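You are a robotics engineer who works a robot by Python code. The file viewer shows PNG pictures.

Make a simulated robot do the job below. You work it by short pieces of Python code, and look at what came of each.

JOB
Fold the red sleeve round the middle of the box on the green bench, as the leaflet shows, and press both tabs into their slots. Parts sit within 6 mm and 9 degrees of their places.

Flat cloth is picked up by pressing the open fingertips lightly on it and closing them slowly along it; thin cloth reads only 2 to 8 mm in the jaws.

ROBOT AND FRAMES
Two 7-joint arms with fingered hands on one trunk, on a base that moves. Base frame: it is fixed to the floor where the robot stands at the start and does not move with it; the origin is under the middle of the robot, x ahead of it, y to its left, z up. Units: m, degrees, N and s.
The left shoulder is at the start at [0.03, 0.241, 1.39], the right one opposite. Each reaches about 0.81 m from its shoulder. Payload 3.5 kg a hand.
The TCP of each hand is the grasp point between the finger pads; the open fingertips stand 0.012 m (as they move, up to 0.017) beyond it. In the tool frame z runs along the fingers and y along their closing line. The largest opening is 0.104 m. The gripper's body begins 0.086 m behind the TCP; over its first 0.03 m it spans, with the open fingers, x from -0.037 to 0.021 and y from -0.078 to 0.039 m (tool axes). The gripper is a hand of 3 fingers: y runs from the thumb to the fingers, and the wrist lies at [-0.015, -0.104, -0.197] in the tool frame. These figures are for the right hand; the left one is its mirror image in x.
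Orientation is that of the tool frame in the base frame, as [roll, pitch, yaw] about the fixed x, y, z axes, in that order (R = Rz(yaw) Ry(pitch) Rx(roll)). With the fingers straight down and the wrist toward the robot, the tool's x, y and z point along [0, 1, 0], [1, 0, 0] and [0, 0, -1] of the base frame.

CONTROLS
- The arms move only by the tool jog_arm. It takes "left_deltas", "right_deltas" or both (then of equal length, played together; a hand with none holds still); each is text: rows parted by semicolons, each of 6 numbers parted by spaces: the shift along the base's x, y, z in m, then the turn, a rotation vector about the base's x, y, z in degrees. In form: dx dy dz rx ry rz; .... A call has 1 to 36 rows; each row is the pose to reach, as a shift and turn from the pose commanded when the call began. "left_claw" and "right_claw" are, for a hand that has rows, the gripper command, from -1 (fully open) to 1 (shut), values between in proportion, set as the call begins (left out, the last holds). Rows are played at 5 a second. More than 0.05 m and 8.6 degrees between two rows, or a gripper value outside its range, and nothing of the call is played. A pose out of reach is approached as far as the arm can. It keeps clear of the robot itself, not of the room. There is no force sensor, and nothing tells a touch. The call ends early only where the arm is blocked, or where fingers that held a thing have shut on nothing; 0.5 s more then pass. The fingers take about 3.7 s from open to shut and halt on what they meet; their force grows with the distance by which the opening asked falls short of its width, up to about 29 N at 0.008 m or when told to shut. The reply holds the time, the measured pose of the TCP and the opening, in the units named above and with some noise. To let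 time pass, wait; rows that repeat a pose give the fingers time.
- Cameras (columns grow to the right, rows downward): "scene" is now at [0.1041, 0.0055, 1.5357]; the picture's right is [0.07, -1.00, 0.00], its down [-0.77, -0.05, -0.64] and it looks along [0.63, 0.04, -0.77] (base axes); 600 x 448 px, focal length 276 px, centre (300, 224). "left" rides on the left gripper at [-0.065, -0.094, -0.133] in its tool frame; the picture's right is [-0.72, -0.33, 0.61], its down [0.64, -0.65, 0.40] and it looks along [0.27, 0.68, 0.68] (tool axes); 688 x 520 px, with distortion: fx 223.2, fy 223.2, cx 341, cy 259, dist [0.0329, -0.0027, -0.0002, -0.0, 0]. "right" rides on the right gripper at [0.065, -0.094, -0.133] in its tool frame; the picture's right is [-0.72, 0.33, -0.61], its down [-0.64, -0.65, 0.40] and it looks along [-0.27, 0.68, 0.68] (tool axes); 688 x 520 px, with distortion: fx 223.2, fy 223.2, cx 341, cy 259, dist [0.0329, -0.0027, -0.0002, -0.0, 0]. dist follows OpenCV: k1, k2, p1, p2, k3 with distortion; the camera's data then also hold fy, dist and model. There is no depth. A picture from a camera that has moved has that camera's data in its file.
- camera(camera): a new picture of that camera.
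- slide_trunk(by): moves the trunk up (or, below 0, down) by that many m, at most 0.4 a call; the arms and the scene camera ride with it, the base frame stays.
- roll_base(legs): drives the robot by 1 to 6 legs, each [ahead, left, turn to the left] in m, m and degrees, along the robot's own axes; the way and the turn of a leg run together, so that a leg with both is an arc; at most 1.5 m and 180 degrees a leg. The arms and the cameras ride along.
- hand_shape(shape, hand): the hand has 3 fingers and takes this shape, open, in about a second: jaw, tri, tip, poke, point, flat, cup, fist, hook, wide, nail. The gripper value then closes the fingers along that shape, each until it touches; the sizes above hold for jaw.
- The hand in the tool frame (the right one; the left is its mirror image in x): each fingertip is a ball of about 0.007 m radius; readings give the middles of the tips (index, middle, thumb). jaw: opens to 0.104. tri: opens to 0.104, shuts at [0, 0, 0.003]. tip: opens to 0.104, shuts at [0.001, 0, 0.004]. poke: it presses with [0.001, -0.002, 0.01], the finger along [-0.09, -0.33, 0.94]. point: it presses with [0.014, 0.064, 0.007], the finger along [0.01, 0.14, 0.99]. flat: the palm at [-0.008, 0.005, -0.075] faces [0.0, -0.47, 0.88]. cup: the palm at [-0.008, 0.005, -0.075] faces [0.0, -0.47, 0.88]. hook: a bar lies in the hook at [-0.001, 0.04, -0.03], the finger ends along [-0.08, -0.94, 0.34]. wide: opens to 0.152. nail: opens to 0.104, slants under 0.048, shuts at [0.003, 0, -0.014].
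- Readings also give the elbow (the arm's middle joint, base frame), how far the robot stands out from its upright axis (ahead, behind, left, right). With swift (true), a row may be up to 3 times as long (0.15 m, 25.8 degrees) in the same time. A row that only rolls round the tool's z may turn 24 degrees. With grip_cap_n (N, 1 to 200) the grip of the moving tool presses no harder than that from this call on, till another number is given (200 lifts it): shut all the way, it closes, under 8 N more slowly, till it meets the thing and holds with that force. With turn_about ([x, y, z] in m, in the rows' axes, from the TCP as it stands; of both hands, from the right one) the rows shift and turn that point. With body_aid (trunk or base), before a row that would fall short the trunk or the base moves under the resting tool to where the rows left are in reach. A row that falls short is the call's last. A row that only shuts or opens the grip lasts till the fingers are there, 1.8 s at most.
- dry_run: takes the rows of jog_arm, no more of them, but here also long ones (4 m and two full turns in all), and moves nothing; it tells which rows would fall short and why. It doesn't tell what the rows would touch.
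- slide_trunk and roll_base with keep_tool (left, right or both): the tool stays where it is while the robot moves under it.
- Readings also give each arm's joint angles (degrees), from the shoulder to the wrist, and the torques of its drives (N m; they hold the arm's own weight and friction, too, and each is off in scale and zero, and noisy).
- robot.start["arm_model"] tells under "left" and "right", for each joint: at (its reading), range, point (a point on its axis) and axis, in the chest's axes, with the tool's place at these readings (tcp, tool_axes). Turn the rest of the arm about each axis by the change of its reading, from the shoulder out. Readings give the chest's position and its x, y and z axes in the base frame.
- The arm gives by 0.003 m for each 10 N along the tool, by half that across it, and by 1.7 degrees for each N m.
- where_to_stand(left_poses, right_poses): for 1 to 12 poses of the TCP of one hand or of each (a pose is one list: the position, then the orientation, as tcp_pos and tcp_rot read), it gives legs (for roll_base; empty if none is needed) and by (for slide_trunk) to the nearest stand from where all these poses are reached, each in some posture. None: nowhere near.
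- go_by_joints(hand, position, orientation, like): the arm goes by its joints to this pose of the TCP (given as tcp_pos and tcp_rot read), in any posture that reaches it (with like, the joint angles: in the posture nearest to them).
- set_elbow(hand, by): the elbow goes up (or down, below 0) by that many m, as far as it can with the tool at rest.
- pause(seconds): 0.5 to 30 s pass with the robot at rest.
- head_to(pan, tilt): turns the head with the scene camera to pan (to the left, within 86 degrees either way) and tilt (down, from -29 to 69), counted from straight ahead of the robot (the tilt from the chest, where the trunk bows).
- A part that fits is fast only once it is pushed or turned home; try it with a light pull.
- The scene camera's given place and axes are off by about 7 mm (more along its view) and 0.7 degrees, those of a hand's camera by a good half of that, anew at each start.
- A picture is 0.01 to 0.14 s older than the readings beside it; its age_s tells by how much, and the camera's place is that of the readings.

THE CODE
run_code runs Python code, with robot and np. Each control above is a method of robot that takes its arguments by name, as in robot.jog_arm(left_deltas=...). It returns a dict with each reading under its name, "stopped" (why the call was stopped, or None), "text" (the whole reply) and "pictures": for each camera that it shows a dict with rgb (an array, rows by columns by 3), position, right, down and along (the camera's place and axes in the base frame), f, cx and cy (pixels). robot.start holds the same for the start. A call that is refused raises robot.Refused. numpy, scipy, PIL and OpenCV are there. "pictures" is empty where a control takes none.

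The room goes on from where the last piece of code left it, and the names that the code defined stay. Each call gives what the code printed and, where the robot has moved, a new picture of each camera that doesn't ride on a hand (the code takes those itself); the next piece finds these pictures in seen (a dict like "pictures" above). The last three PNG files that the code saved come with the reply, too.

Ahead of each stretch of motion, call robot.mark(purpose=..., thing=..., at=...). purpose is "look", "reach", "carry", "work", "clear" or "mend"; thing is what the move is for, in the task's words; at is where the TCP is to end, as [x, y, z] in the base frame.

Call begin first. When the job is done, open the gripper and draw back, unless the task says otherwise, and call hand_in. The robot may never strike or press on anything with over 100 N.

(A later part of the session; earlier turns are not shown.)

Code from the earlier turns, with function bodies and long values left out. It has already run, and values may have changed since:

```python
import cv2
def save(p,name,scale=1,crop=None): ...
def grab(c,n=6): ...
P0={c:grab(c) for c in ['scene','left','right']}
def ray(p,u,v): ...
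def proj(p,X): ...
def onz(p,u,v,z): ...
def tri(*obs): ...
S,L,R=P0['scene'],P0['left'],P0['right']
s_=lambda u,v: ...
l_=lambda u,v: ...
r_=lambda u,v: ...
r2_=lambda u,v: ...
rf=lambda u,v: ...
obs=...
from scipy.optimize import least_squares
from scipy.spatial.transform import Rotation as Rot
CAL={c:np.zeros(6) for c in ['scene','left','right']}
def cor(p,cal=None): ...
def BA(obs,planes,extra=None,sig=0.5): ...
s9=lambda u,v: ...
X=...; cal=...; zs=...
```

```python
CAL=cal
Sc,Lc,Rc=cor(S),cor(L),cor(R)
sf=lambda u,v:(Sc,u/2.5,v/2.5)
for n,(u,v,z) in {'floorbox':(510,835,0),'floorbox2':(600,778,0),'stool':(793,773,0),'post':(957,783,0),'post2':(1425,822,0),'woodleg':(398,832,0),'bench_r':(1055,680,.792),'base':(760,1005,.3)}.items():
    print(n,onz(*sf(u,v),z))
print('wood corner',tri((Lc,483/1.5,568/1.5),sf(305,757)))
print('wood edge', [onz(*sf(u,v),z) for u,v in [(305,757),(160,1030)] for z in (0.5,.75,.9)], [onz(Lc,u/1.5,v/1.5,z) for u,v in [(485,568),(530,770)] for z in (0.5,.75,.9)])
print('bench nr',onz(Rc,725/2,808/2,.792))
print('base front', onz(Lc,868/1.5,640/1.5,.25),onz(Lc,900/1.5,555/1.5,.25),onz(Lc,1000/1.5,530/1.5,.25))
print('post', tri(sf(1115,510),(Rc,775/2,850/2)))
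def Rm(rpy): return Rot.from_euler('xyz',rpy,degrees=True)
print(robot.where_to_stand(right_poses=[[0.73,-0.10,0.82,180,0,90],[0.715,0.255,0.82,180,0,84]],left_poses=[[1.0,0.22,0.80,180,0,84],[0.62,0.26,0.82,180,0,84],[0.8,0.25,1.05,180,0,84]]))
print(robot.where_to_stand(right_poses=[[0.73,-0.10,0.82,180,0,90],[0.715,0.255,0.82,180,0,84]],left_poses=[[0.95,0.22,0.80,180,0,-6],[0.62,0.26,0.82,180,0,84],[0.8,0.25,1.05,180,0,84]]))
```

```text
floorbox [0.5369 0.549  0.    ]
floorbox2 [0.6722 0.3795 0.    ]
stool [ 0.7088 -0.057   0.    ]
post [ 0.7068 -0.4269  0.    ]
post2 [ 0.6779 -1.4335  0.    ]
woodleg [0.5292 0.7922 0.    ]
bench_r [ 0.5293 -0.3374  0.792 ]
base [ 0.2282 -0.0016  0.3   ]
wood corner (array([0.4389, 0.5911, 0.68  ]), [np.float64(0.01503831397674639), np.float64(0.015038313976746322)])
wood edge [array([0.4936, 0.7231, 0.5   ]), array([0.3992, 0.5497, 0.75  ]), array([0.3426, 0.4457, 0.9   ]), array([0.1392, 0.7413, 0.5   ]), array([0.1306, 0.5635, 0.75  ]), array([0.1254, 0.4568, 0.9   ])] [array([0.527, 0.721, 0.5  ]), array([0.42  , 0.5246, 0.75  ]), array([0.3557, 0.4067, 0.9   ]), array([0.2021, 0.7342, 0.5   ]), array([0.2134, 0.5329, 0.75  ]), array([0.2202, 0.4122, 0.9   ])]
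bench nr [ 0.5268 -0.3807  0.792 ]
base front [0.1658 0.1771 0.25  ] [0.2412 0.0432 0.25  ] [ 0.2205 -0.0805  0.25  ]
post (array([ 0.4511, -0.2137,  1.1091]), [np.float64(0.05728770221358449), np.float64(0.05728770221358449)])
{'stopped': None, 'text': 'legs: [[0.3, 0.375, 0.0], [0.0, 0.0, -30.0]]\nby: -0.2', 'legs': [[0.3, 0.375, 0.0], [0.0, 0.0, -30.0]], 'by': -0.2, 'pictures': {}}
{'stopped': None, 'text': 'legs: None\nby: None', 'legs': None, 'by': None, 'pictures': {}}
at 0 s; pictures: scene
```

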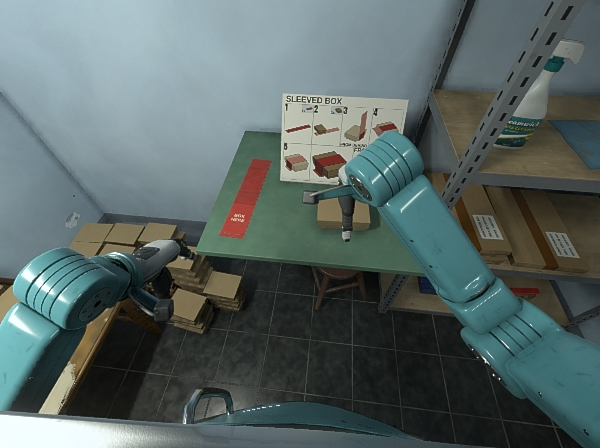

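```python
AM=robot.start['arm_model']
def rotax(a,t):
    K=np.array([[0,-a[2],a[1]],[a[2],0,-a[0]],[-a[1],a[0],0]]);return np.eye(3)+np.sin(t)*K+(1-np.cos(t))*K@K
def fk(h,q):
    m=AM[h];Rr=np.eye(3);t=np.zeros(3);pts=[]
    for i in range(7):
        a=np.array(m['axis'][i]);a=a/np.linalg.norm(a);p=np.array(m['point'][i])
        pts.append(Rr@p+t)
        Ri=rotax(a,np.radians(q[i]-m['at'][i]))
        t=Rr@(p-Ri@p)+t;Rr=Rr@Ri
    return Rr@np.array(m['tcp'])+t,Rr@np.array(m['tool_axes']).T,np.array(pts)
def ik(h,pos,Rw,chest,q0=None):
    cp,cR=chest;m=AM[h];lo,hi=np.array(m['range']).T
    p=cR.T@(np.array(pos)-cp);Rt=cR.T@Rw
    q0=np.clip(np.array(m['at'] if q0 is None else q0,float),lo+3.1,hi-3.1)
    def f(q):
        a,b,_=fk(h,q)
        return np.r_[(a-p)*1000,np.degrees(Rot.from_matrix(b@Rt.T).as_rotvec())*3,(q-q0)*0.01]
    s=least_squares(f,q0,bounds=(lo+3,hi-3),max_nfev=60)
    pts=fk(h,s.x)[2]@cR.T+cp
    return s.x,np.linalg.norm(s.fun[:6]),pts
Rz=lambda d:Rot.from_euler('z',d,degrees=True).as_matrix()
Ry=lambda d:Rot.from_euler('y',d,degrees=True).as_matrix()
Rx=lambda d:Rot.from_euler('x',d,degrees=True).as_matrix()
R0=Rm([180,0,90]).as_matrix()
st=robot.start
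ch0=(np.array(st['chest position']),np.array(st['chest axes']).T)
a,b,_=fk('left',st['left_joint angles']);print(ch0[1]@a+ch0[0])
def flatpose(tip,head,slope,roll=0):
    Rw=Rz(head)@Ry(slope)@Rx(roll)@Ry(-28)@R0
    return np.array(tip)-Rw@np.array([0,0.106,-0.019]),Rw
Lp=[([0.80,0.245,0.80],Rz(-6)@R0),([0.79,0.28,0.80],Rz(15)@R0),flatpose([0.94,0.355,0.772],-45,15),flatpose([0.92,0.32,0.85],-50,15),flatpose([0.79,0.29,0.95],-65,10),flatpose([0.66,0.25,0.86],-70,15),flatpose([0.62,0.24,0.81],-70,15)]
Rp=[([0.73,-0.10,0.82],R0),([0.705,0.26,0.82],Rz(15)@R0),([0.72,0.195,0.856],Rz(15)@Rx(30)@R0),([0.72,0.195,0.856],Rz(70)@R0),([0.63,0.24,0.82],Rz(15)@R0),([0.63,0.24,0.82],Rz(30)@Ry(-30)@R0)]
for (x,y,hd,dz) in [(0.28,0.15,0,-0.2),(0.3,0.18,0,-0.25),(0.3,0.2,0,-0.3),(0.3,0.22,-10,-0.25),(0.25,0.2,-10,-0.3)]:
    ch=(Rz(hd)@ch0[0]+[x,y,dz],Rz(hd)@ch0[1]);print(x,y,hd,dz)
    for h,PP in (('left',Lp),('right',Rp)):
        q=None
        for p,Rw in PP:
            q,e,pts=ik(h,p,Rw,ch,q);print('  ',h,np.round(q),round(e,1),'elbow',pts[3].round(2))
print(robot.camera(camera='scene').keys())
```

```text
[0.3269 0.2475 1.0532]
0.28 0.15 0 -0.2
   left [ 26.   4. -27.  90.   1. -76.  22.] 0.0 elbow [0.46 0.4  0.93]
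   left [ 23.   1. -24.  93. -14. -83.  38.] 0.0 elbow [0.44 0.38 0.92]
   left [ 43.  12.  13.  35.  51. -61. -82.] 0.0 elbow [0.52 0.46 0.99]
   left [ 37.  10.  10.  62.  48. -76. -66.] 0.0 elbow [0.5  0.45 0.96]
   left [ 25.  14.  13.  96.  62. -99. -58.] 0.0 elbow [0.45 0.47 0.93]
   left [ -0.  10.  12. 115.  60. -96. -63.] 0.0 elbow [0.33 0.45 0.89]
   left [-10.   8.  11. 115.  58. -90. -71.] 0.0 elbow [0.28 0.44 0.89]
   right [ 14.  34. -22. 115.  18. -78.  32.] 0.0 elbow [ 0.39 -0.25  0.95]
   right [ 40.  -5. -66.  86.   4. -84.  54.] 0.0 elbow [ 0.51 -0.04  0.97]
   right [ 31.  15. -47. 103.  30. -65.  49.] 0.0 elbow [ 0.47 -0.15  0.94]
   right [ 49.  13. -58.  90.  54. -69. -11.] 0.0 elbow [ 0.54 -0.13  1.  ]
   right [ 27.  -2. -65. 104.  -7. -93.  51.] 0.0 elbow [ 0.45 -0.05  0.92]
   right [ 22.  15. -77. 112. -32. -60.  62.] 0.0 elbow [ 0.42 -0.14  0.91]
0.3 0.18 0 -0.25
   left [ 28.   1. -30.  98.  -2. -87.  25.] 0.0 elbow [0.48 0.41 0.88]
   left [ 25.  -2. -28. 101. -15. -95.  39.] 0.0 elbow [0.47 0.4  0.87]
   left [ 32.  13.   4.  64.  51. -67. -61.] 0.0 elbow [0.5  0.49 0.9 ]
   left [ 32.  13.   2.  79.  51. -79. -51.] 0.0 elbow [0.5  0.49 0.9 ]
   left [ 25.  18.   6. 107.  67. -97. -43.] 0.0 elbow [0.47 0.52 0.89]
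   left [ -1.  16.   5. 127.  63. -94. -47.] 0.0 elbow [0.35 0.51 0.85]
   left [-13.  14.   4. 128.  59. -87. -56.] 0.0 elbow [0.28 0.5  0.85]
   right [ 11.  35. -11. 124.  24. -87.  26.] 0.0 elbow [ 0.4  -0.23  0.9 ]
   right [ 34.  -5. -57. 101.  -1. -96.  44.] 0.0 elbow [ 0.5  -0.01  0.9 ]
   right [ 23.   8. -31. 115.  28. -82.  38.] 0.0 elbow [ 0.46 -0.09  0.87]
   right [ 41.  11. -42. 103.  49. -86. -14.] 0.0 elbow [ 0.54 -0.1   0.92]
   right [  21.   -3.  -59.  117.  -11. -103.   41.] 0.0 elbow [ 0.44 -0.02  0.86]
   right [ 15.  18. -70. 126. -28. -65.  49.] 0.0 elbow [ 0.41 -0.13  0.86]
0.3 0.2 0 -0.3
   left [ 33.  -2. -31. 100.  -2. -95.  26.] 0.0 elbow [0.51 0.41 0.85]
   left [  31.   -4.  -30.  103.  -15. -103.   39.] 0.0 elbow [0.5  0.41 0.84]
   left [ 32.  13.   2.  74.  49. -72. -51.] 0.0 elbow [0.5  0.51 0.85]
   left [ 36.  13.  -0.  86.  49. -84. -43.] 0.0 elbow [0.52 0.51 0.86]
   left [  32.   17.    4.  111.   67. -102.  -35.] 0.0 elbow [0.5  0.53 0.86]
   left [   6.   16.    2.  133.   63. -100.  -36.] 0.0 elbow [0.38 0.52 0.8 ]
   left [ -8.  14.   1. 136.  58. -93. -44.] 0.0 elbow [0.31 0.52 0.8 ]
   right [ 15.  34.  -3. 126.  29. -96.  22.] 0.0 elbow [ 0.42 -0.21  0.85]
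   right [  37.   -5.  -53.  108.    2. -104.   41.] 0.0 elbow [0.52 0.01 0.86]
   right [ 26.   4. -24. 120.  29. -93.  35.] 0.0 elbow [ 0.48 -0.05  0.83]
   right [ 43.   8. -34. 107.  50. -97. -14.] 0.0 elbow [ 0.55 -0.07  0.88]
   right [  19.   -9.  -52.  124.  -15. -112.   30.] 0.0 elbow [0.44 0.03 0.82]
   right [ 10.  15. -61. 136. -22. -71.  35.] 0.0 elbow [ 0.39 -0.1   0.8 ]
0.3 0.22 -10 -0.25
   left [ 24.   4. -27. 105.  -5. -91.  31.] 0.0 elbow [0.51 0.44 0.87]
   left [ 21.   1. -26. 107. -19. -99.  44.] 0.0 elbow [0.49 0.43 0.87]
   left [ 19.  18.   7.  80.  52. -65. -50.] 0.0 elbow [0.5  0.53 0.88]
   left [ 21.  20.   5.  93.  52. -77. -41.] 0.0 elbow [0.51 0.53 0.88]
   left [ 14.  25.  11. 119.  69. -91. -35.] 0.0 elbow [0.48 0.57 0.88]
   left [-12.  19.   8. 136.  60. -86. -40.] 0.0 elbow [0.35 0.56 0.86]
   left [-24.  16.   5. 136.  56. -77. -49.] 0.0 elbow [0.29 0.55 0.87]
   right [ 22.  31. -19. 112.  28. -83.  18.] 0.0 elbow [ 0.38 -0.19  0.9 ]
   right [ 34.  -7. -58. 100.   3. -92.  37.] 0.0 elbow [0.47 0.01 0.9 ]
   right [ 27.   4. -32. 108.  34. -81.  29.] 0.0 elbow [ 0.44 -0.06  0.88]
   right [ 44.   5. -43.  95.  52. -87. -23.] 0.0 elbow [ 0.5  -0.07  0.93]
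   right [  20.   -4.  -58.  117.   -8. -100.   32.] 0.0 elbow [0.4  0.01 0.86]
   right [ 12.  17. -64. 126. -17. -56.  35.] 0.0 elbow [ 0.34 -0.1   0.85]
0.25 0.2 -10 -0.3
   left [ 35.   6. -23.  99.   2. -94.  27.] 0.0 elbow [0.51 0.42 0.85]
   left [  33.    4.  -23.  102.  -12. -103.   41.] 0.0 elbow [0.5  0.41 0.85]
   left [ 31.  19.  10.  71.  50. -72. -53.] 0.0 elbow [0.5  0.5  0.86]
   left [ 35.  20.   8.  82.  50. -83. -44.] 0.0 elbow [0.52 0.51 0.87]
   left [  29.   23.   13.  108.   68. -101.  -36.] 0.0 elbow [0.49 0.53 0.86]
   left [  4.  18.  13. 131.  65. -99. -37.] 0.0 elbow [0.38 0.52 0.81]
   left [ -9.  14.  12. 134.  60. -93. -45.] 0.0 elbow [0.31 0.51 0.8 ]
   right [ 36.  25. -22. 104.  28. -90.  18.] 0.0 elbow [ 0.39 -0.19  0.88]
   right [ 57.  -7. -67.  88.  22. -88.  50.] 0.0 elbow [ 0.5  -0.02  0.93]
   right [ 48.   9. -46.  97.  45. -74.  42.] 0.0 elbow [ 0.46 -0.11  0.9 ]
   right [ 61.   3. -52.  80.  64. -80. -21.] 0.0 elbow [ 0.5  -0.08  0.95]
   right [  44.   -4.  -64.  108.   12. -102.   48.] 0.0 elbow [ 0.45 -0.03  0.88]
   right [ 36.  15. -73. 122.  -8. -66.  49.] 0.0 elbow [ 0.4  -0.12  0.85]
dict_keys(['stopped', 'text', 'taken', 'pictures'])
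at 0 s; pictures: none, as the robot has not moved
```

```python
def show(r,keys=('tcp_pos','tcp_rot','width','fingertips','joint angles','joint torques','elbow'),hands=('left','right')):
    global last
    last=r
    print('t',r['time'],'stopped',r['stopped'])
    for h in hands:
        for k in keys: print(' ',h,k,r[h+'_'+k])
    print(' base',r['robot x, y, heading'],'chest',r['chest position'],r['chest axes'][0])
robot.mark(purpose='reach',thing='red sleeve',at=[0.616,0.398,0.872])
r=robot.slide_trunk(by=-0.18);show(r);print(r['stands out'],r['head pan, tilt'])
def G(c,n=4):
    p=grab(c,n);p['cam']=c;return p
P1={c:G(c) for c in ['scene','left','right']}
save(P1['left'],'l.png',2);save(P1['right'],'r.png',2)
```

```text
t 2.7 stopped None
  left tcp_pos [0.329, 0.2448, 0.8484]
  left tcp_rot [-175.5, 0.0, 90.0]
  left width 0.1037
  left fingertips [[-0.0064, 0.0585, 0.0031], [0.0109, 0.0588, 0.0043], [0.0, -0.0592, 0.0019]]
  left joint angles [-10.4, 28.2, -6.9, 143.9, 12.0, -89.2, 26.4]
  left joint torques [1.76, 2.54, 1.76, 3.82, -0.27, 0.64, 0.05]
  left elbow [0.0112, 0.3802, 0.9457]
  right tcp_pos [0.4682, -0.0598, 0.9333]
  right tcp_rot [180.0, 0.0, 90.0]
  right width 0.1034
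  right fingertips [[0.0055, 0.0578, 0.0023], [-0.0107, 0.059, 0.0041], [-0.0002, -0.0591, 0.0024]]
  right joint angles [30.8, -2.2, -32.8, 117.4, -9.3, -107.0, 29.0]
  right joint torques [6.81, -3.6, 1.0, 3.03, -0.23, 0.57, -0.14]
  right elbow [0.2057, -0.2135, 0.9401]
 base [0.0004, 0.0021, -0.1] chest [0.0436, 0.0007, 1.213] [0.9924, 0.0, -0.1227]
[0.545, 0.24, 0.447, 0.301] [3.8, 50.5]
at 3 s; pictures: scene, l.png, r.png
```

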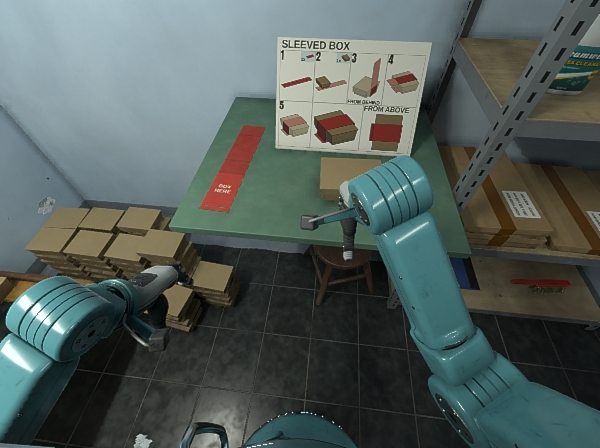

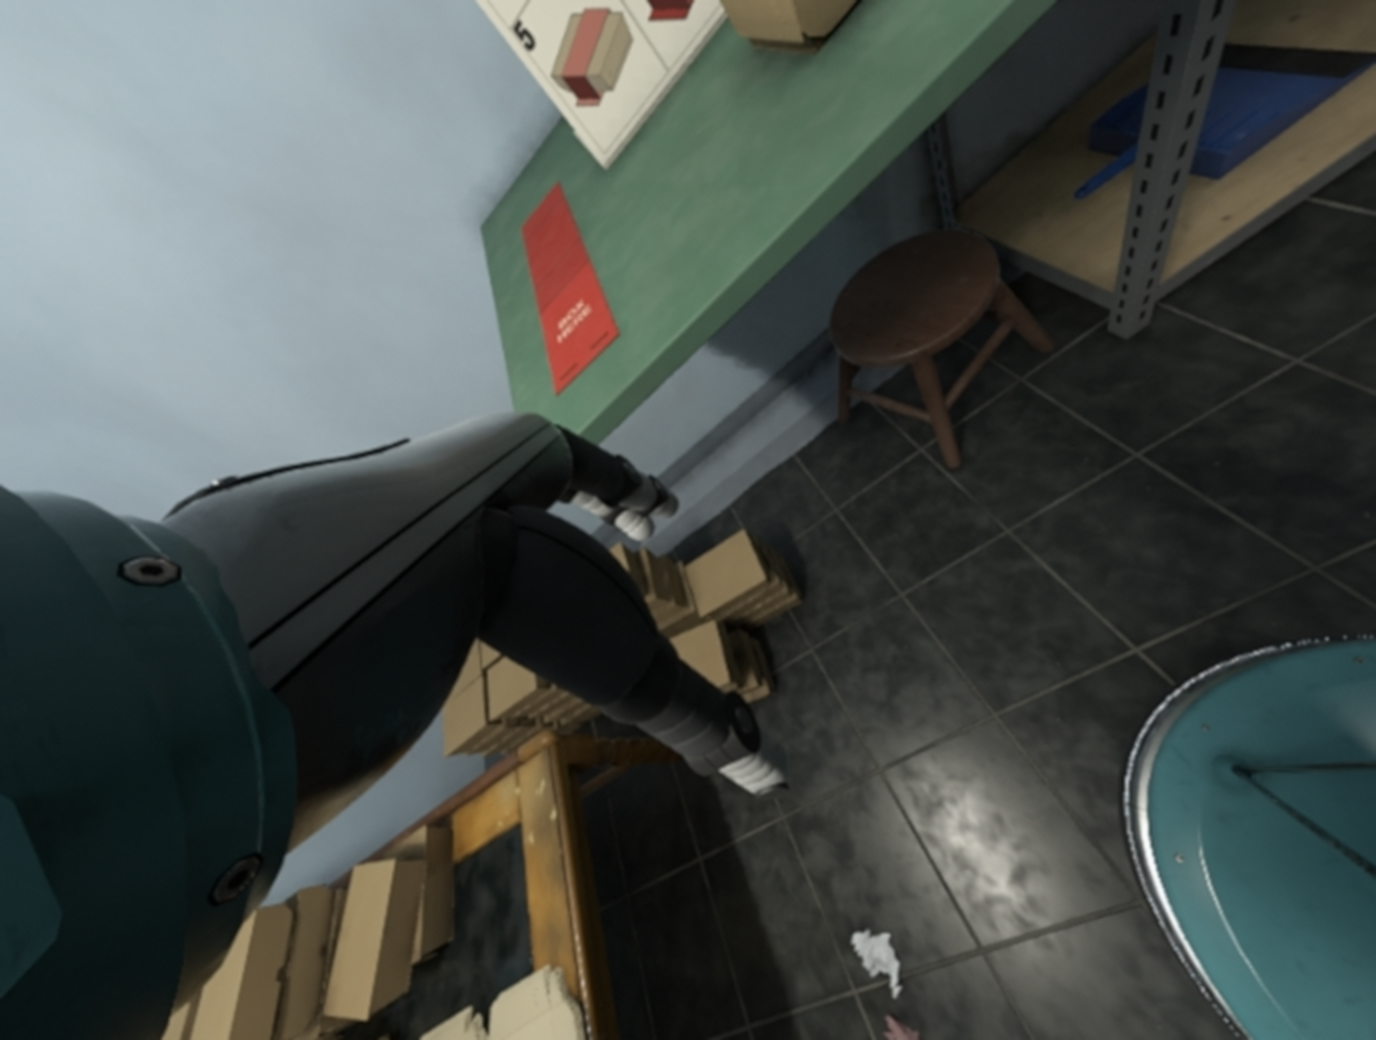

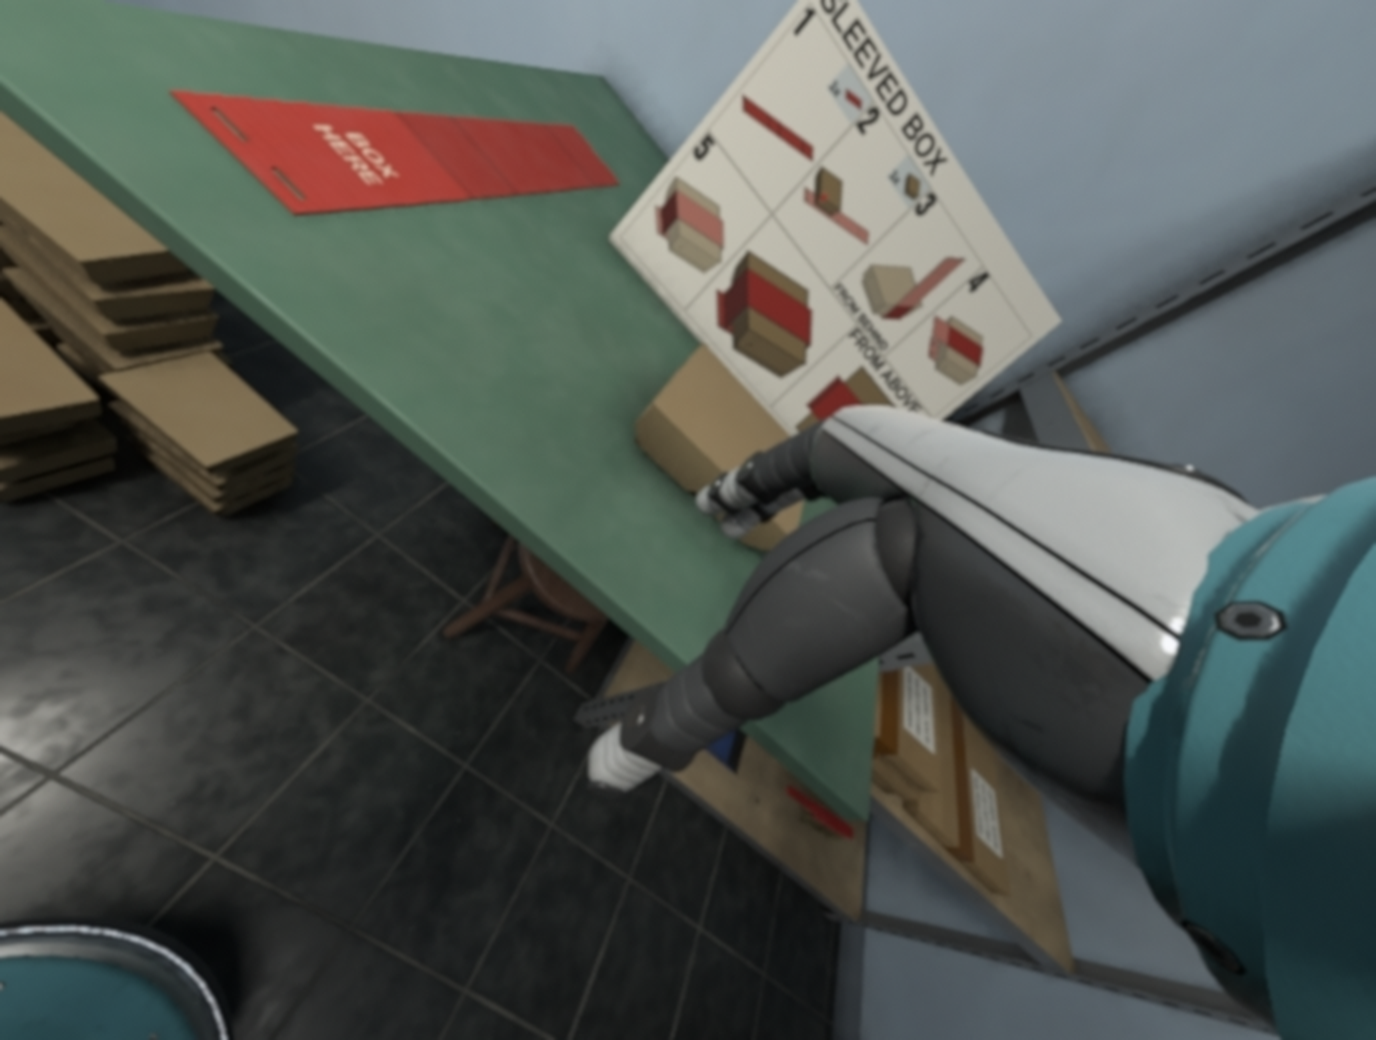

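```python
save(P1['scene'],'s.png',6,(190,30,440,220))
save(P1['right'],'r.png',6,(80,30,320,130))
save(P1['left'],'l.png',6,(230,0,440,210))
```

```text
at 3 s; pictures: s.png, r.png, l.png
```

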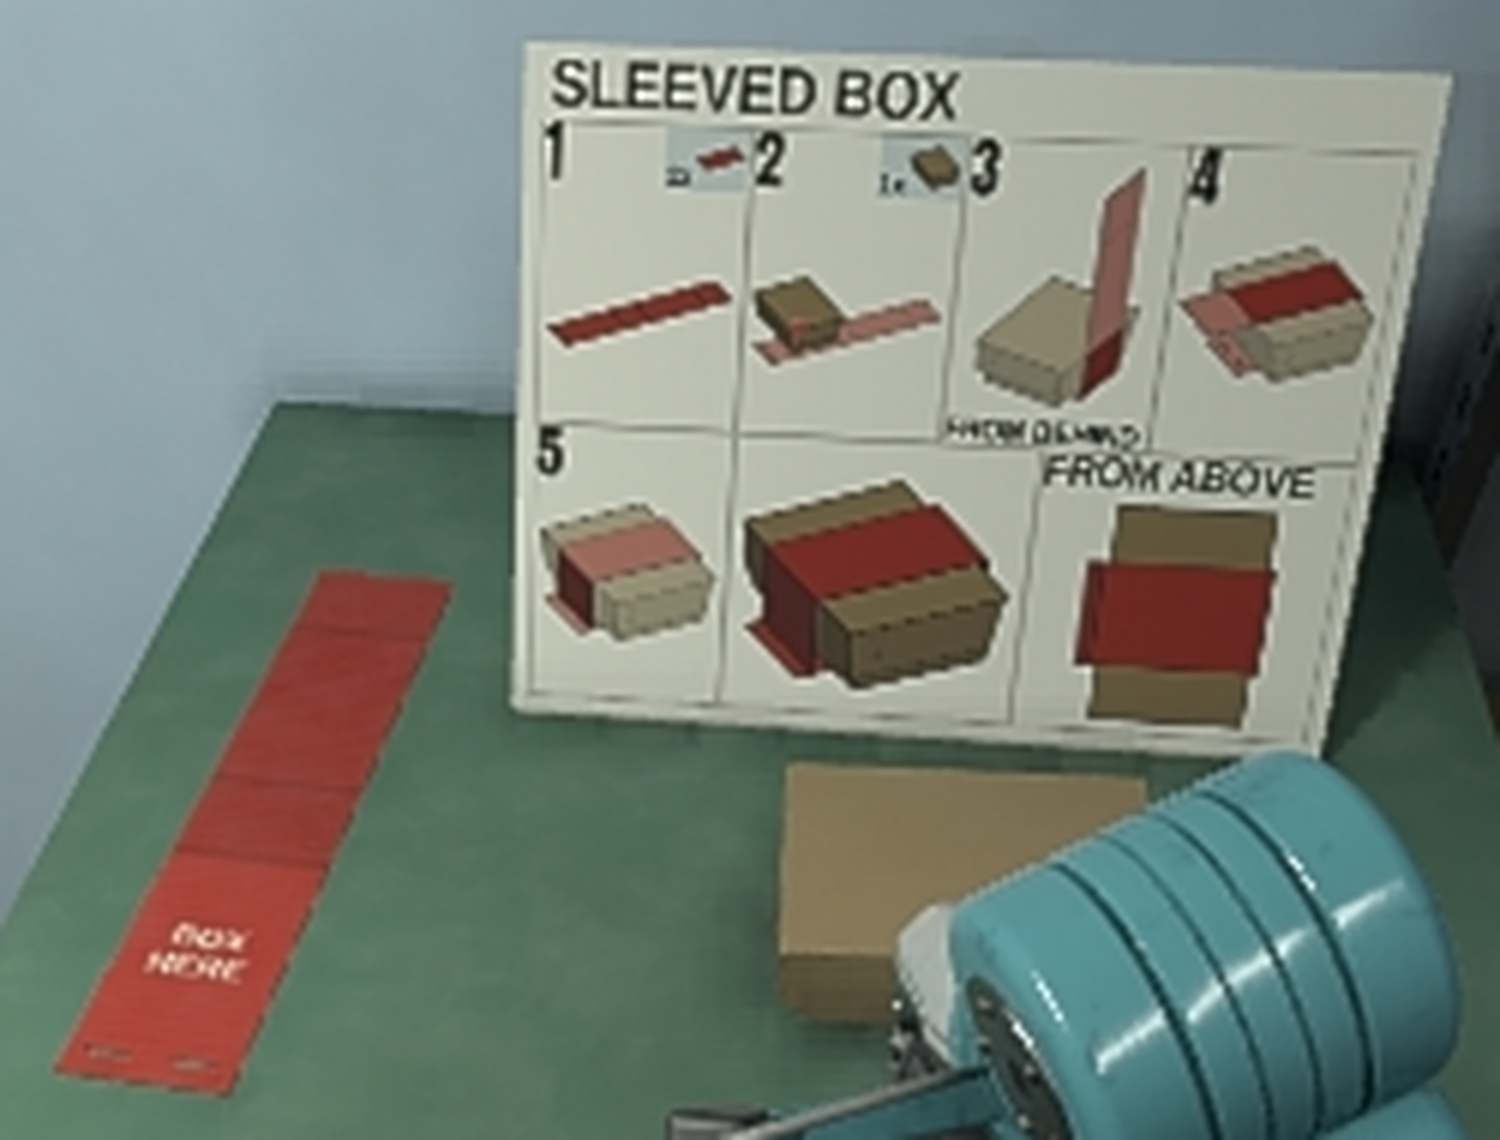

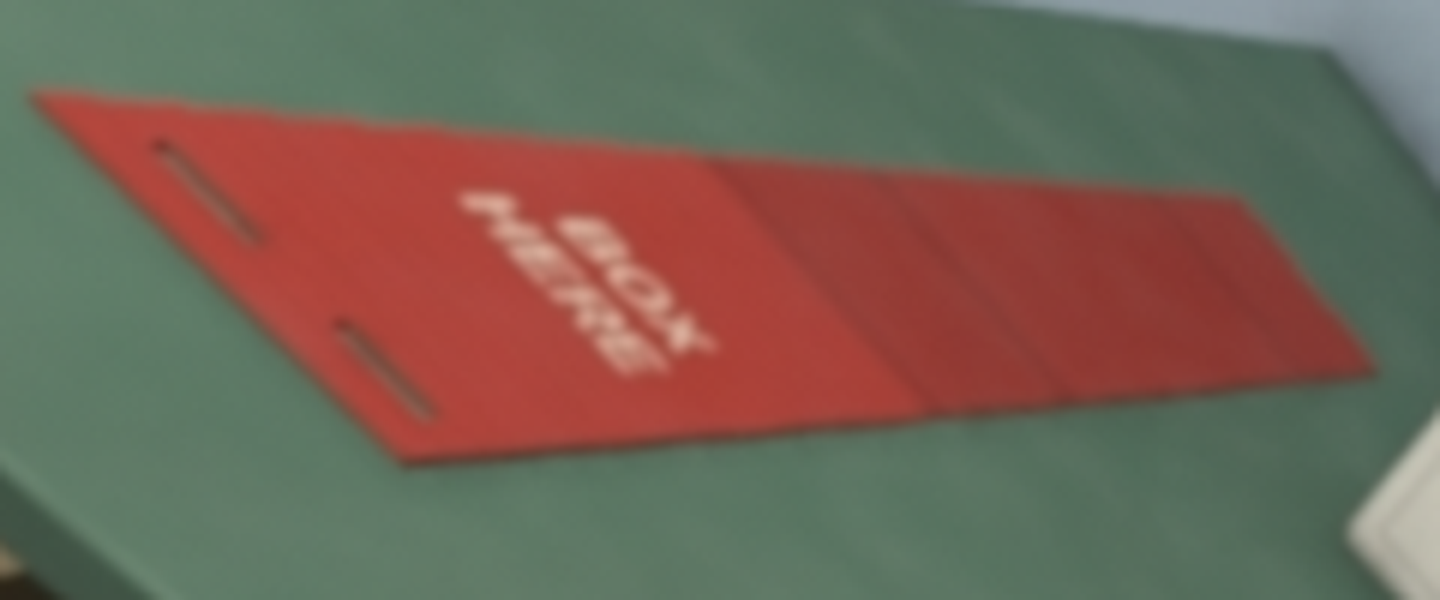

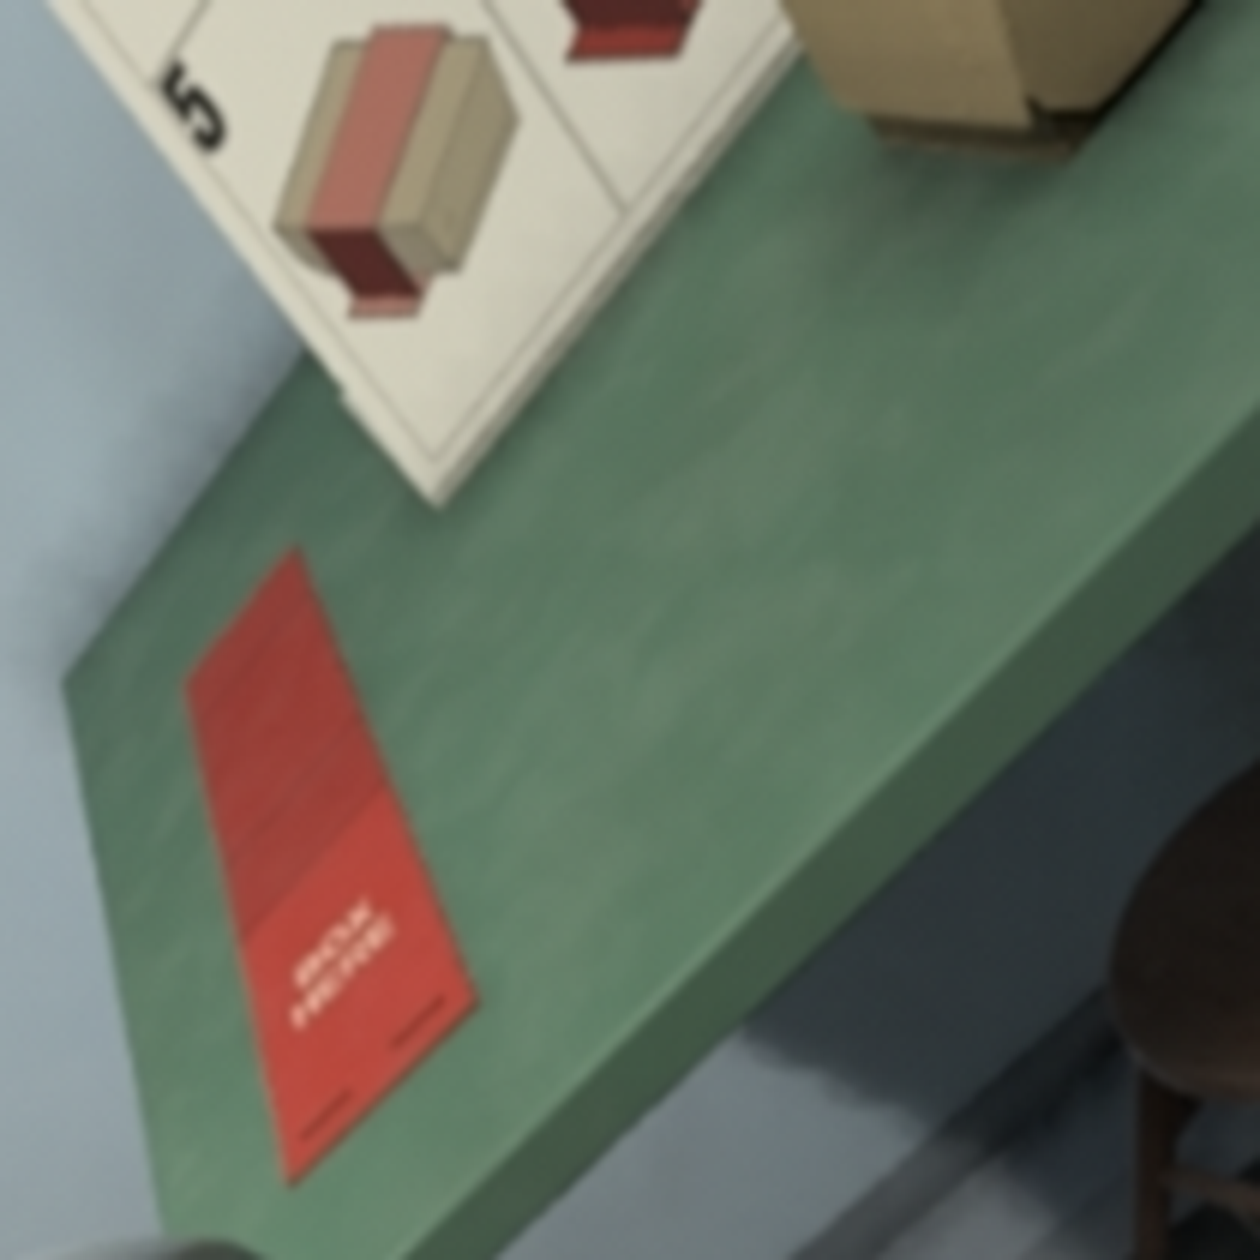

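```python
s1=lambda u,v:(P1['scene'],190+u/6,30+v/6)
r1=lambda u,v:(P1['right'],80+u/6,30+v/6)
l1=lambda u,v:(P1['left'],230+u/6,v/6)
add={'nl':[s1(53,1074),r1(24,90),l1(290,1189)],'nr':[s1(233,1095),r1(403,462),l1(481,1001)],
'fl':[s1(320,570),r1(1240,198),l1(184,684)],'fr':[s1(455,581),r1(1382,373),l1(296,542)],
'c1l':[s1(174,847),r1(700,153),l1(240,943)],'c1r':[s1(332,862),r1(933,412),l1(388,789)],
'c2l':[s1(215,774),r1(878,170)],'c2r':[s1(364,788),r1(1070,400)],
'c3l':[s1(290,624),r1(1158,192)],'c3r':[s1(430,637),r1(1305,378)],
'box_nl':[s1(777,953)],'box_fl':[s1(786,762)],'box_fr':[s1(1145,779)],
'leaf_bl':[s1(511,710),r1(1346,530),l1(438,510)],'leaf_tl':[s1(526,42)],'bench_fl':[s1(277,402),r1(1328,47),l1(62,680)]}
for k in add:obs[k]+=add[k]
cal,zs,X=BA(obs,[['nl','nr','c1l','c1r','bench_fl','bench_nl','leaf_bl','leaf_br'],['box_nl','box_nr','box_fl','box_fr']])
print(cal,zs)
for k in X:print(k,X[k])
CAL=cal
print('wood corner',tri((cor(L),478/1.5,566/1.5),(cor(P1['left']),548/2,732/2)))
print('paper',tri((cor(L),492/1.5,718/1.5),(cor(P1['left']),553/2,966/2)))
print('boxes',tri((cor(L),393/1.5,643/1.5),(cor(P1['left']),425/2,861/2)))
ch1=(np.array(r['chest position']),np.array(r['chest axes']).T)
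for (x,y,hd) in [(0.27,0.14,0),(0.29,0.14,0)]:
    ch=(Rz(hd)@ch1[0]+[x,y,0],Rz(hd)@ch1[1]);print(x,y,hd)
    for h,PP in (('left',Lp),('right',Rp)):
        q=r[h+'_joint angles']
        for p,Rw in PP:
            q,e,pts=ik(h,p,Rw,ch,q);print('  ',h,np.round(q),round(e,1),'elbow',pts[3].round(2))
```

```text
cost 43.303463500738225 sd z [0.0026 0.003 ]
{'scene': array([-0.0006,  0.004 ,  0.0079, -0.0165,  0.0013,  0.0113]), 'left': array([-0.0022, -0.0018,  0.002 , -0.0006, -0.0017, -0.0025]), 'right': array([ 0.0004,  0.0009, -0.0005,  0.0041, -0.0058,  0.0027])} [0.8012 0.8521]
nl [0.6209 0.3032 0.8011]
nr [0.6119 0.2225 0.801 ]
fl [1.0179 0.2581 0.8015]
fr [1.008  0.1775 0.8022]
c1l [0.7683 0.2856 0.8016]
c1r [0.7606 0.2081 0.8006]
box_nl [ 0.6592 -0.013   0.8523]
box_nr [ 0.6583 -0.1788  0.8519]
box_fl [ 0.7862 -0.0151  0.8521]
box_fr [ 0.7825 -0.1814  0.852 ]
box_nl_b [ 0.6715 -0.0187  0.8045]
leaf_bl [0.8904 0.1305 0.8012]
leaf_tl [1.04   0.1213 1.0661]
leaf_br [ 0.8676 -0.2928  0.8011]
bench_fl [1.2148 0.3246 0.8012]
bench_nl [0.5583 0.3625 0.8013]
c2l [0.8282 0.2783 0.8016]
c2r [0.8215 0.2011 0.7994]
c3l [0.9668 0.2655 0.799 ]
c3r [0.9521 0.1847 0.8011]
wood corner (array([0.5796, 0.8097, 0.4174]), [np.float64(0.0014093059448292596), np.float64(0.0014093059448293487)])
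paper (array([0.2901, 0.8551, 0.4338]), [np.float64(0.0010386074264210246), np.float64(0.0010386074264209753)])
boxes (array([0.5358, 1.1754, 0.4212]), [np.float64(0.00818977460505241), np.float64(0.008189774605052467)])
0.27 0.14 0
   left [ 26.   4. -26.  95.  -1. -75.  21.] 0.0 elbow [0.45 0.39 0.93]
   left [ 22.   1. -23.  97. -16. -81.  37.] 0.0 elbow [0.44 0.38 0.93]
   left [ 42.  14.   8.  40.  58. -60. -82.] 0.0 elbow [0.52 0.46 0.99]
   left [ 36.  15.   5.  66.  55. -73. -65.] 0.0 elbow [0.5  0.46 0.97]
   left [ 23.  20.  10.  99.  69. -92. -57.] 0.0 elbow [0.44 0.49 0.95]
   left [ -2.  17.   9. 116.  65. -88. -63.] 0.0 elbow [0.32 0.47 0.92]
   left [-11.  14.   9. 115.  63. -82. -72.] 0.0 elbow [0.27 0.46 0.92]
   right [  9.  19. -10. 118.   9. -80.  18.] 0.0 elbow [ 0.37 -0.19  0.93]
   right [ 25. -16. -49.  86. -18. -80.  35.] 0.0 elbow [0.44 0.01 0.95]
   right [ 19.  -3. -29. 104.  17. -72.  27.] 0.0 elbow [ 0.42 -0.07  0.92]
   right [ 38.   2. -42.  93.  38. -80. -21.] 0.0 elbow [ 0.51 -0.09  0.96]
   right [ 15. -10. -56. 103. -23. -87.  37.] 0.0 elbow [ 0.39 -0.02  0.92]
   right [  9.   9. -65. 109. -39. -50.  49.] 0.0 elbow [ 0.36 -0.12  0.91]
0.29 0.14 0
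   left [ 22.   5. -26.  99.  -2. -76.  22.] 0.0 elbow [0.46 0.4  0.93]
   left [ 19.   2. -23. 102. -16. -82.  37.] 0.0 elbow [0.44 0.38 0.92]
   left [ 36.  13.  11.  50.  55. -63. -78.] 0.0 elbow [0.52 0.46 0.97]
   left [ 32.  13.   9.  73.  53. -76. -64.] 0.0 elbow [0.5  0.45 0.96]
   left [ 20.  18.  13. 104.  68. -95. -57.] 0.0 elbow [0.45 0.48 0.94]
   left [ -5.  14.  12. 119.  64. -91. -65.] 0.0 elbow [0.32 0.46 0.92]
   left [-14.  11.  12. 118.  62. -84. -74.] 0.0 elbow [0.27 0.44 0.93]
   right [  6.  20. -10. 122.   9. -80.  19.] 0.0 elbow [ 0.37 -0.2   0.92]
   right [ 21. -17. -49.  90. -21. -81.  34.] 0.0 elbow [0.44 0.01 0.94]
   right [ 15.  -4. -29. 109.  15. -73.  26.] 0.0 elbow [ 0.42 -0.07  0.92]
   right [ 35.   3. -42.  98.  36. -82. -20.] 0.0 elbow [ 0.51 -0.09  0.95]
   right [ 12. -10. -58. 105. -25. -87.  38.] 0.0 elbow [ 0.39 -0.02  0.92]
   right [  8.  10. -67. 111. -42. -51.  51.] 0.0 elbow [ 0.37 -0.13  0.91]
at 3 s; pictures: none, as the robot has not moved
```

```python
robot.mark(purpose='reach',thing='red sleeve',at=[0.594,0.415,0.848])
r=robot.roll_base(legs=[[0.265,0.17,0]]);show(r);print(r['stands out'],r['head pan, tilt'])
P2={c:G(c) for c in ['scene','left','right']}
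save(P2['scene'],'s.png',2.5);save(P2['left'],'l.png',2);save(P2['right'],'r.png',2)
```

```text
t 5.1 stopped None
  left tcp_pos [0.6034, 0.4149, 0.8484]
  left tcp_rot [-175.5, -0.1, 89.6]
  left width 0.1037
  left fingertips [[-0.0064, 0.0585, 0.0031], [0.0109, 0.0588, 0.0043], [0.0, -0.0592, 0.0019]]
  left joint angles [-10.5, 28.2, -7.0, 143.8, 12.0, -89.2, 26.4]
  left joint torques [2.14, 2.92, 1.91, 4.11, -0.12, 0.53, 0.05]
  left elbow [0.2838, 0.5505, 0.9474]
  right tcp_pos [0.7417, 0.1047, 0.9304]
  right tcp_rot [-180.0, 0.1, 89.6]
  right width 0.104
  right fingertips [[0.0055, 0.0578, 0.0023], [-0.0107, 0.059, 0.0041], [-0.0002, -0.0591, 0.0024]]
  right joint angles [30.8, -2.1, -32.9, 117.3, -9.3, -107.0, 29.1]
  right joint torques [7.58, -3.6, 1.04, 3.31, -0.18, 0.41, -0.14]
  right elbow [0.4787, -0.0461, 0.9434]
 base [0.274, 0.1677, -0.3] chest [0.3165, 0.1699, 1.2112] [0.9923, -0.0068, -0.1235]
[0.545, 0.24, 0.447, 0.301] [3.8, 50.5]
at 5 s; pictures: scene, s.png, l.png, r.png
```

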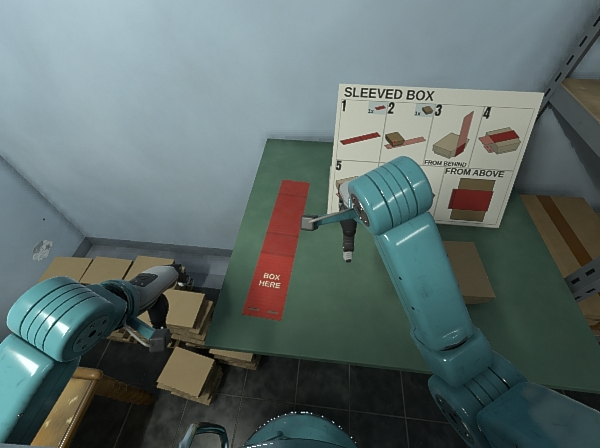

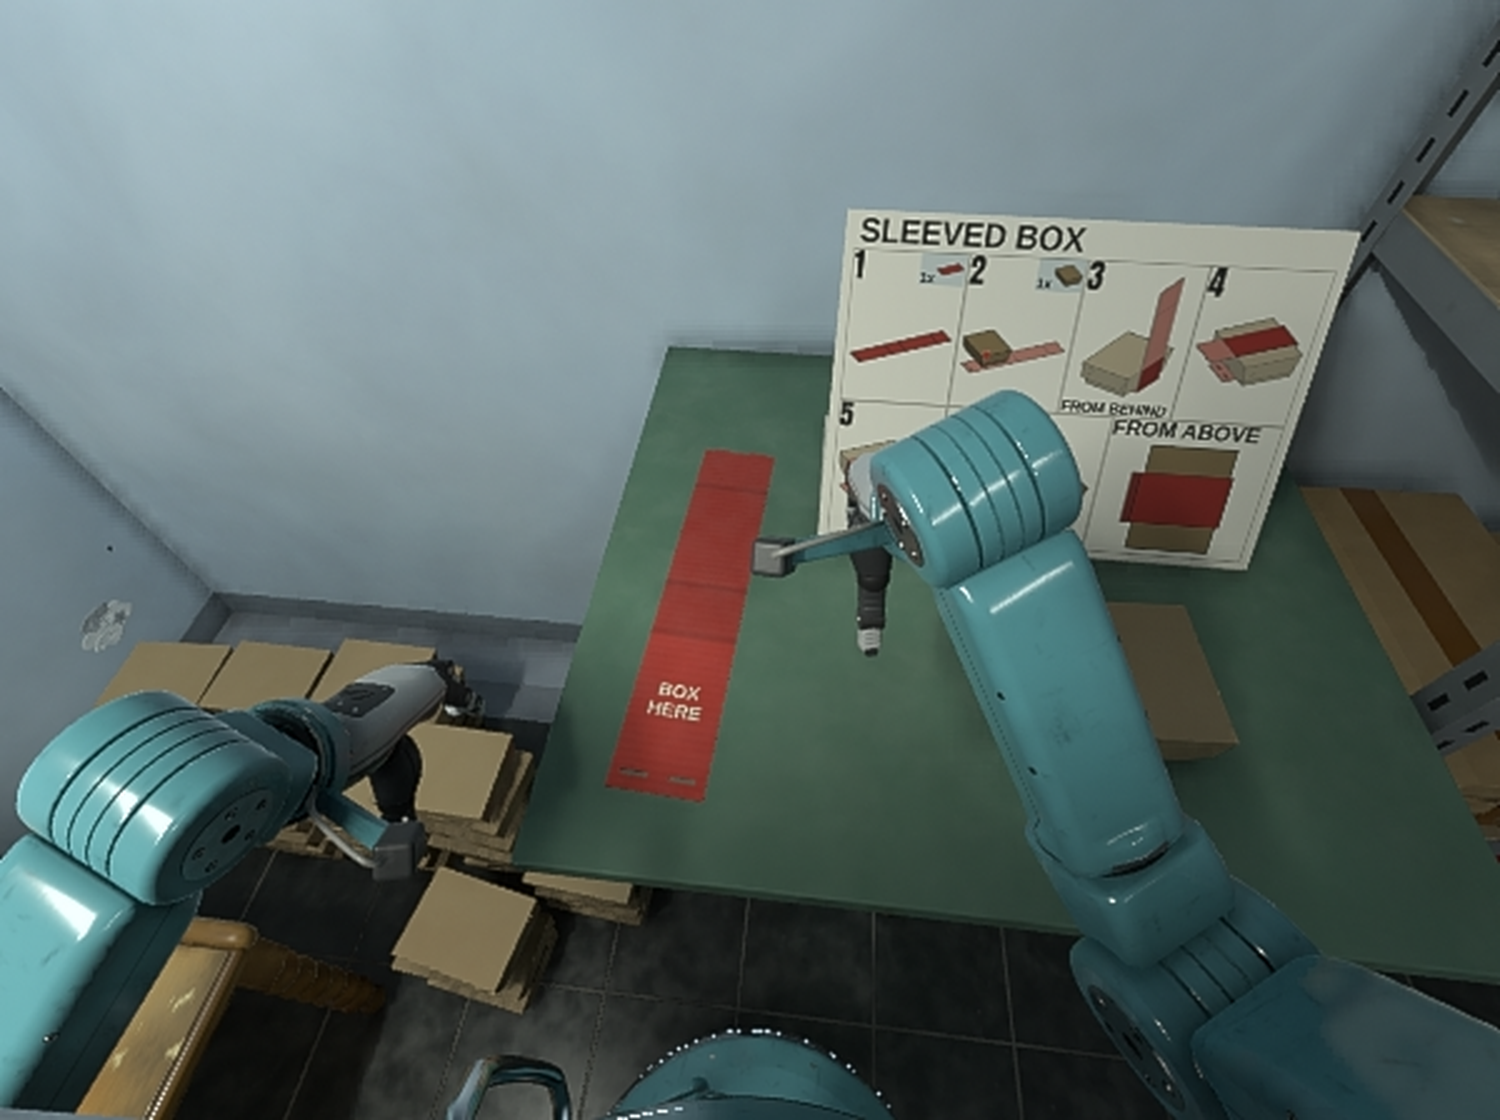

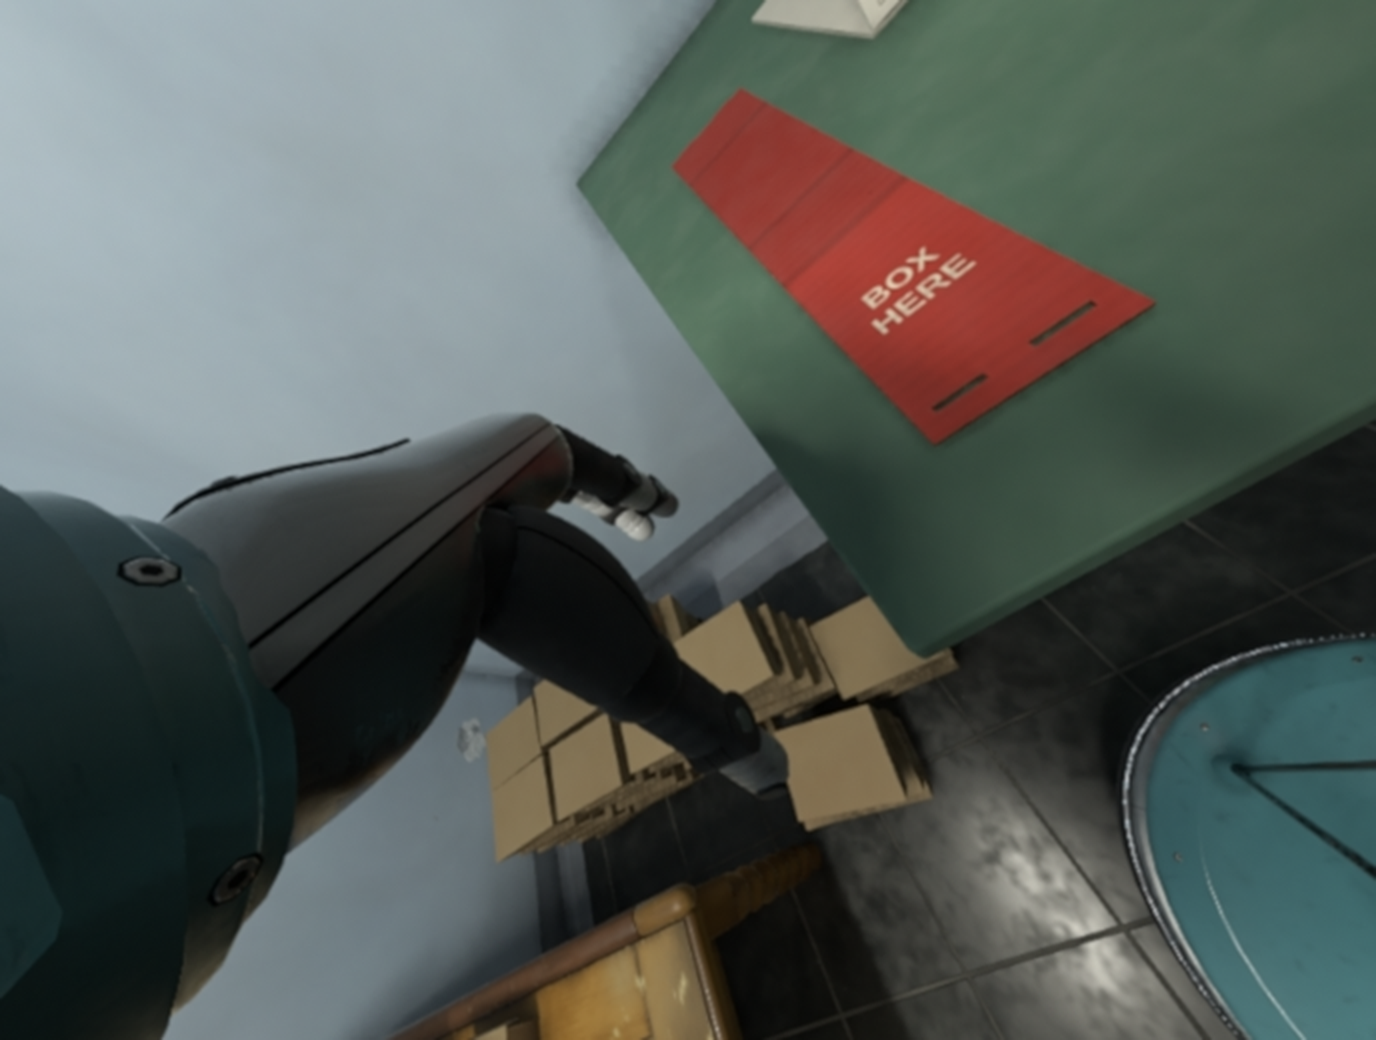

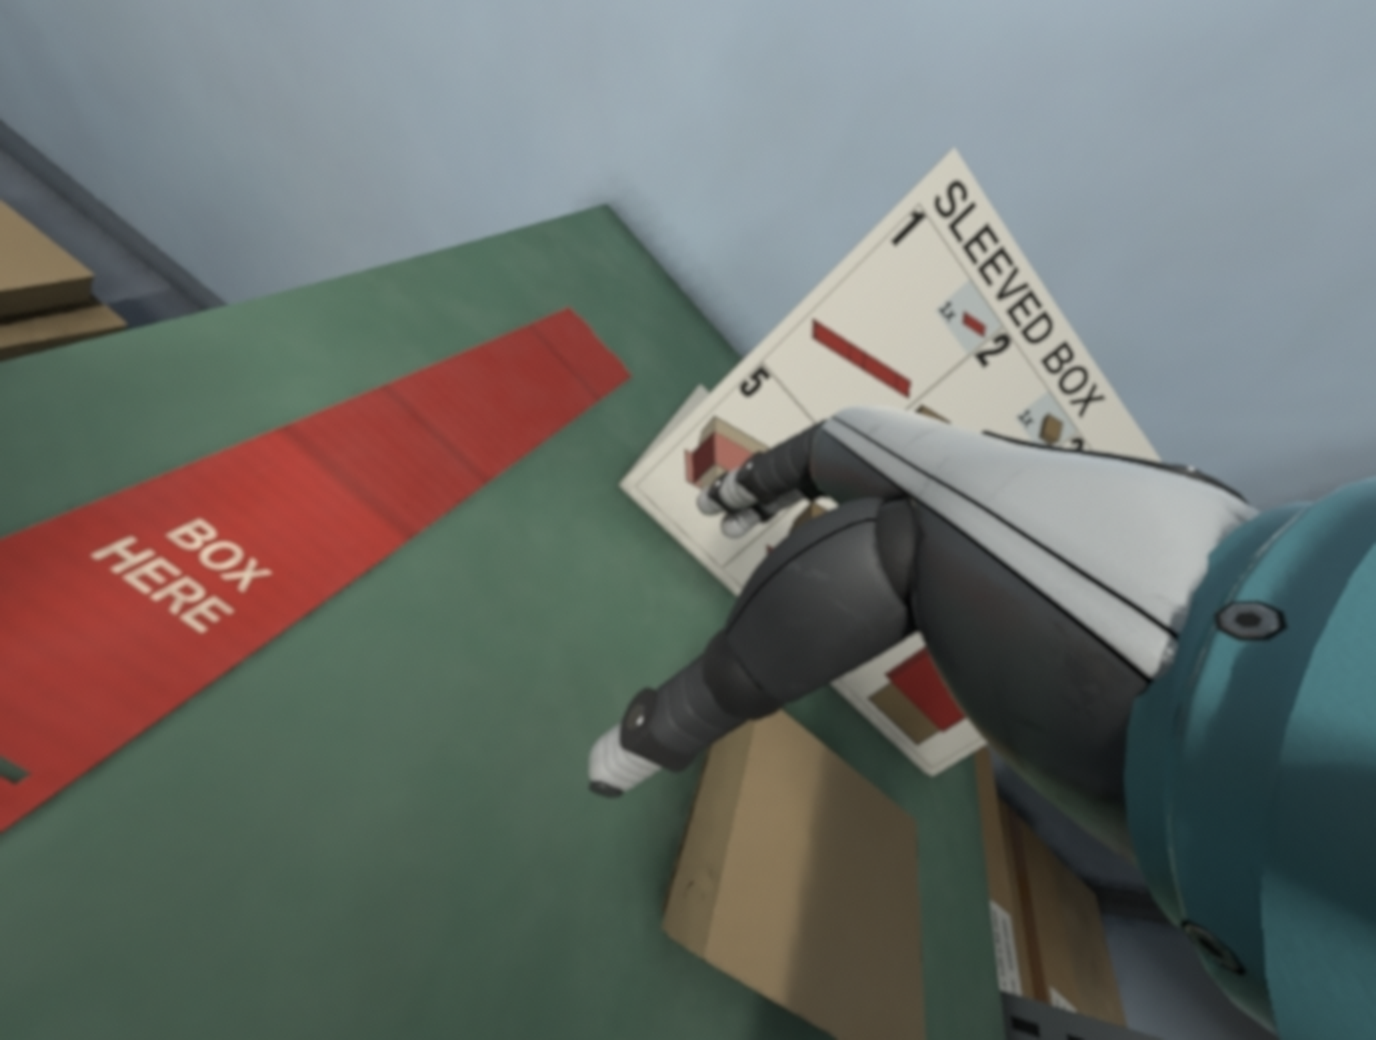

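```python
save(P2['left'],'l.png',5,(280,0,590,240))
save(P2['right'],'r.png',5,(130,60,490,290))
save(P2['scene'],'s.png',6,(195,130,345,355))
```

```text
at 5 s; pictures: l.png, r.png, s.png
```

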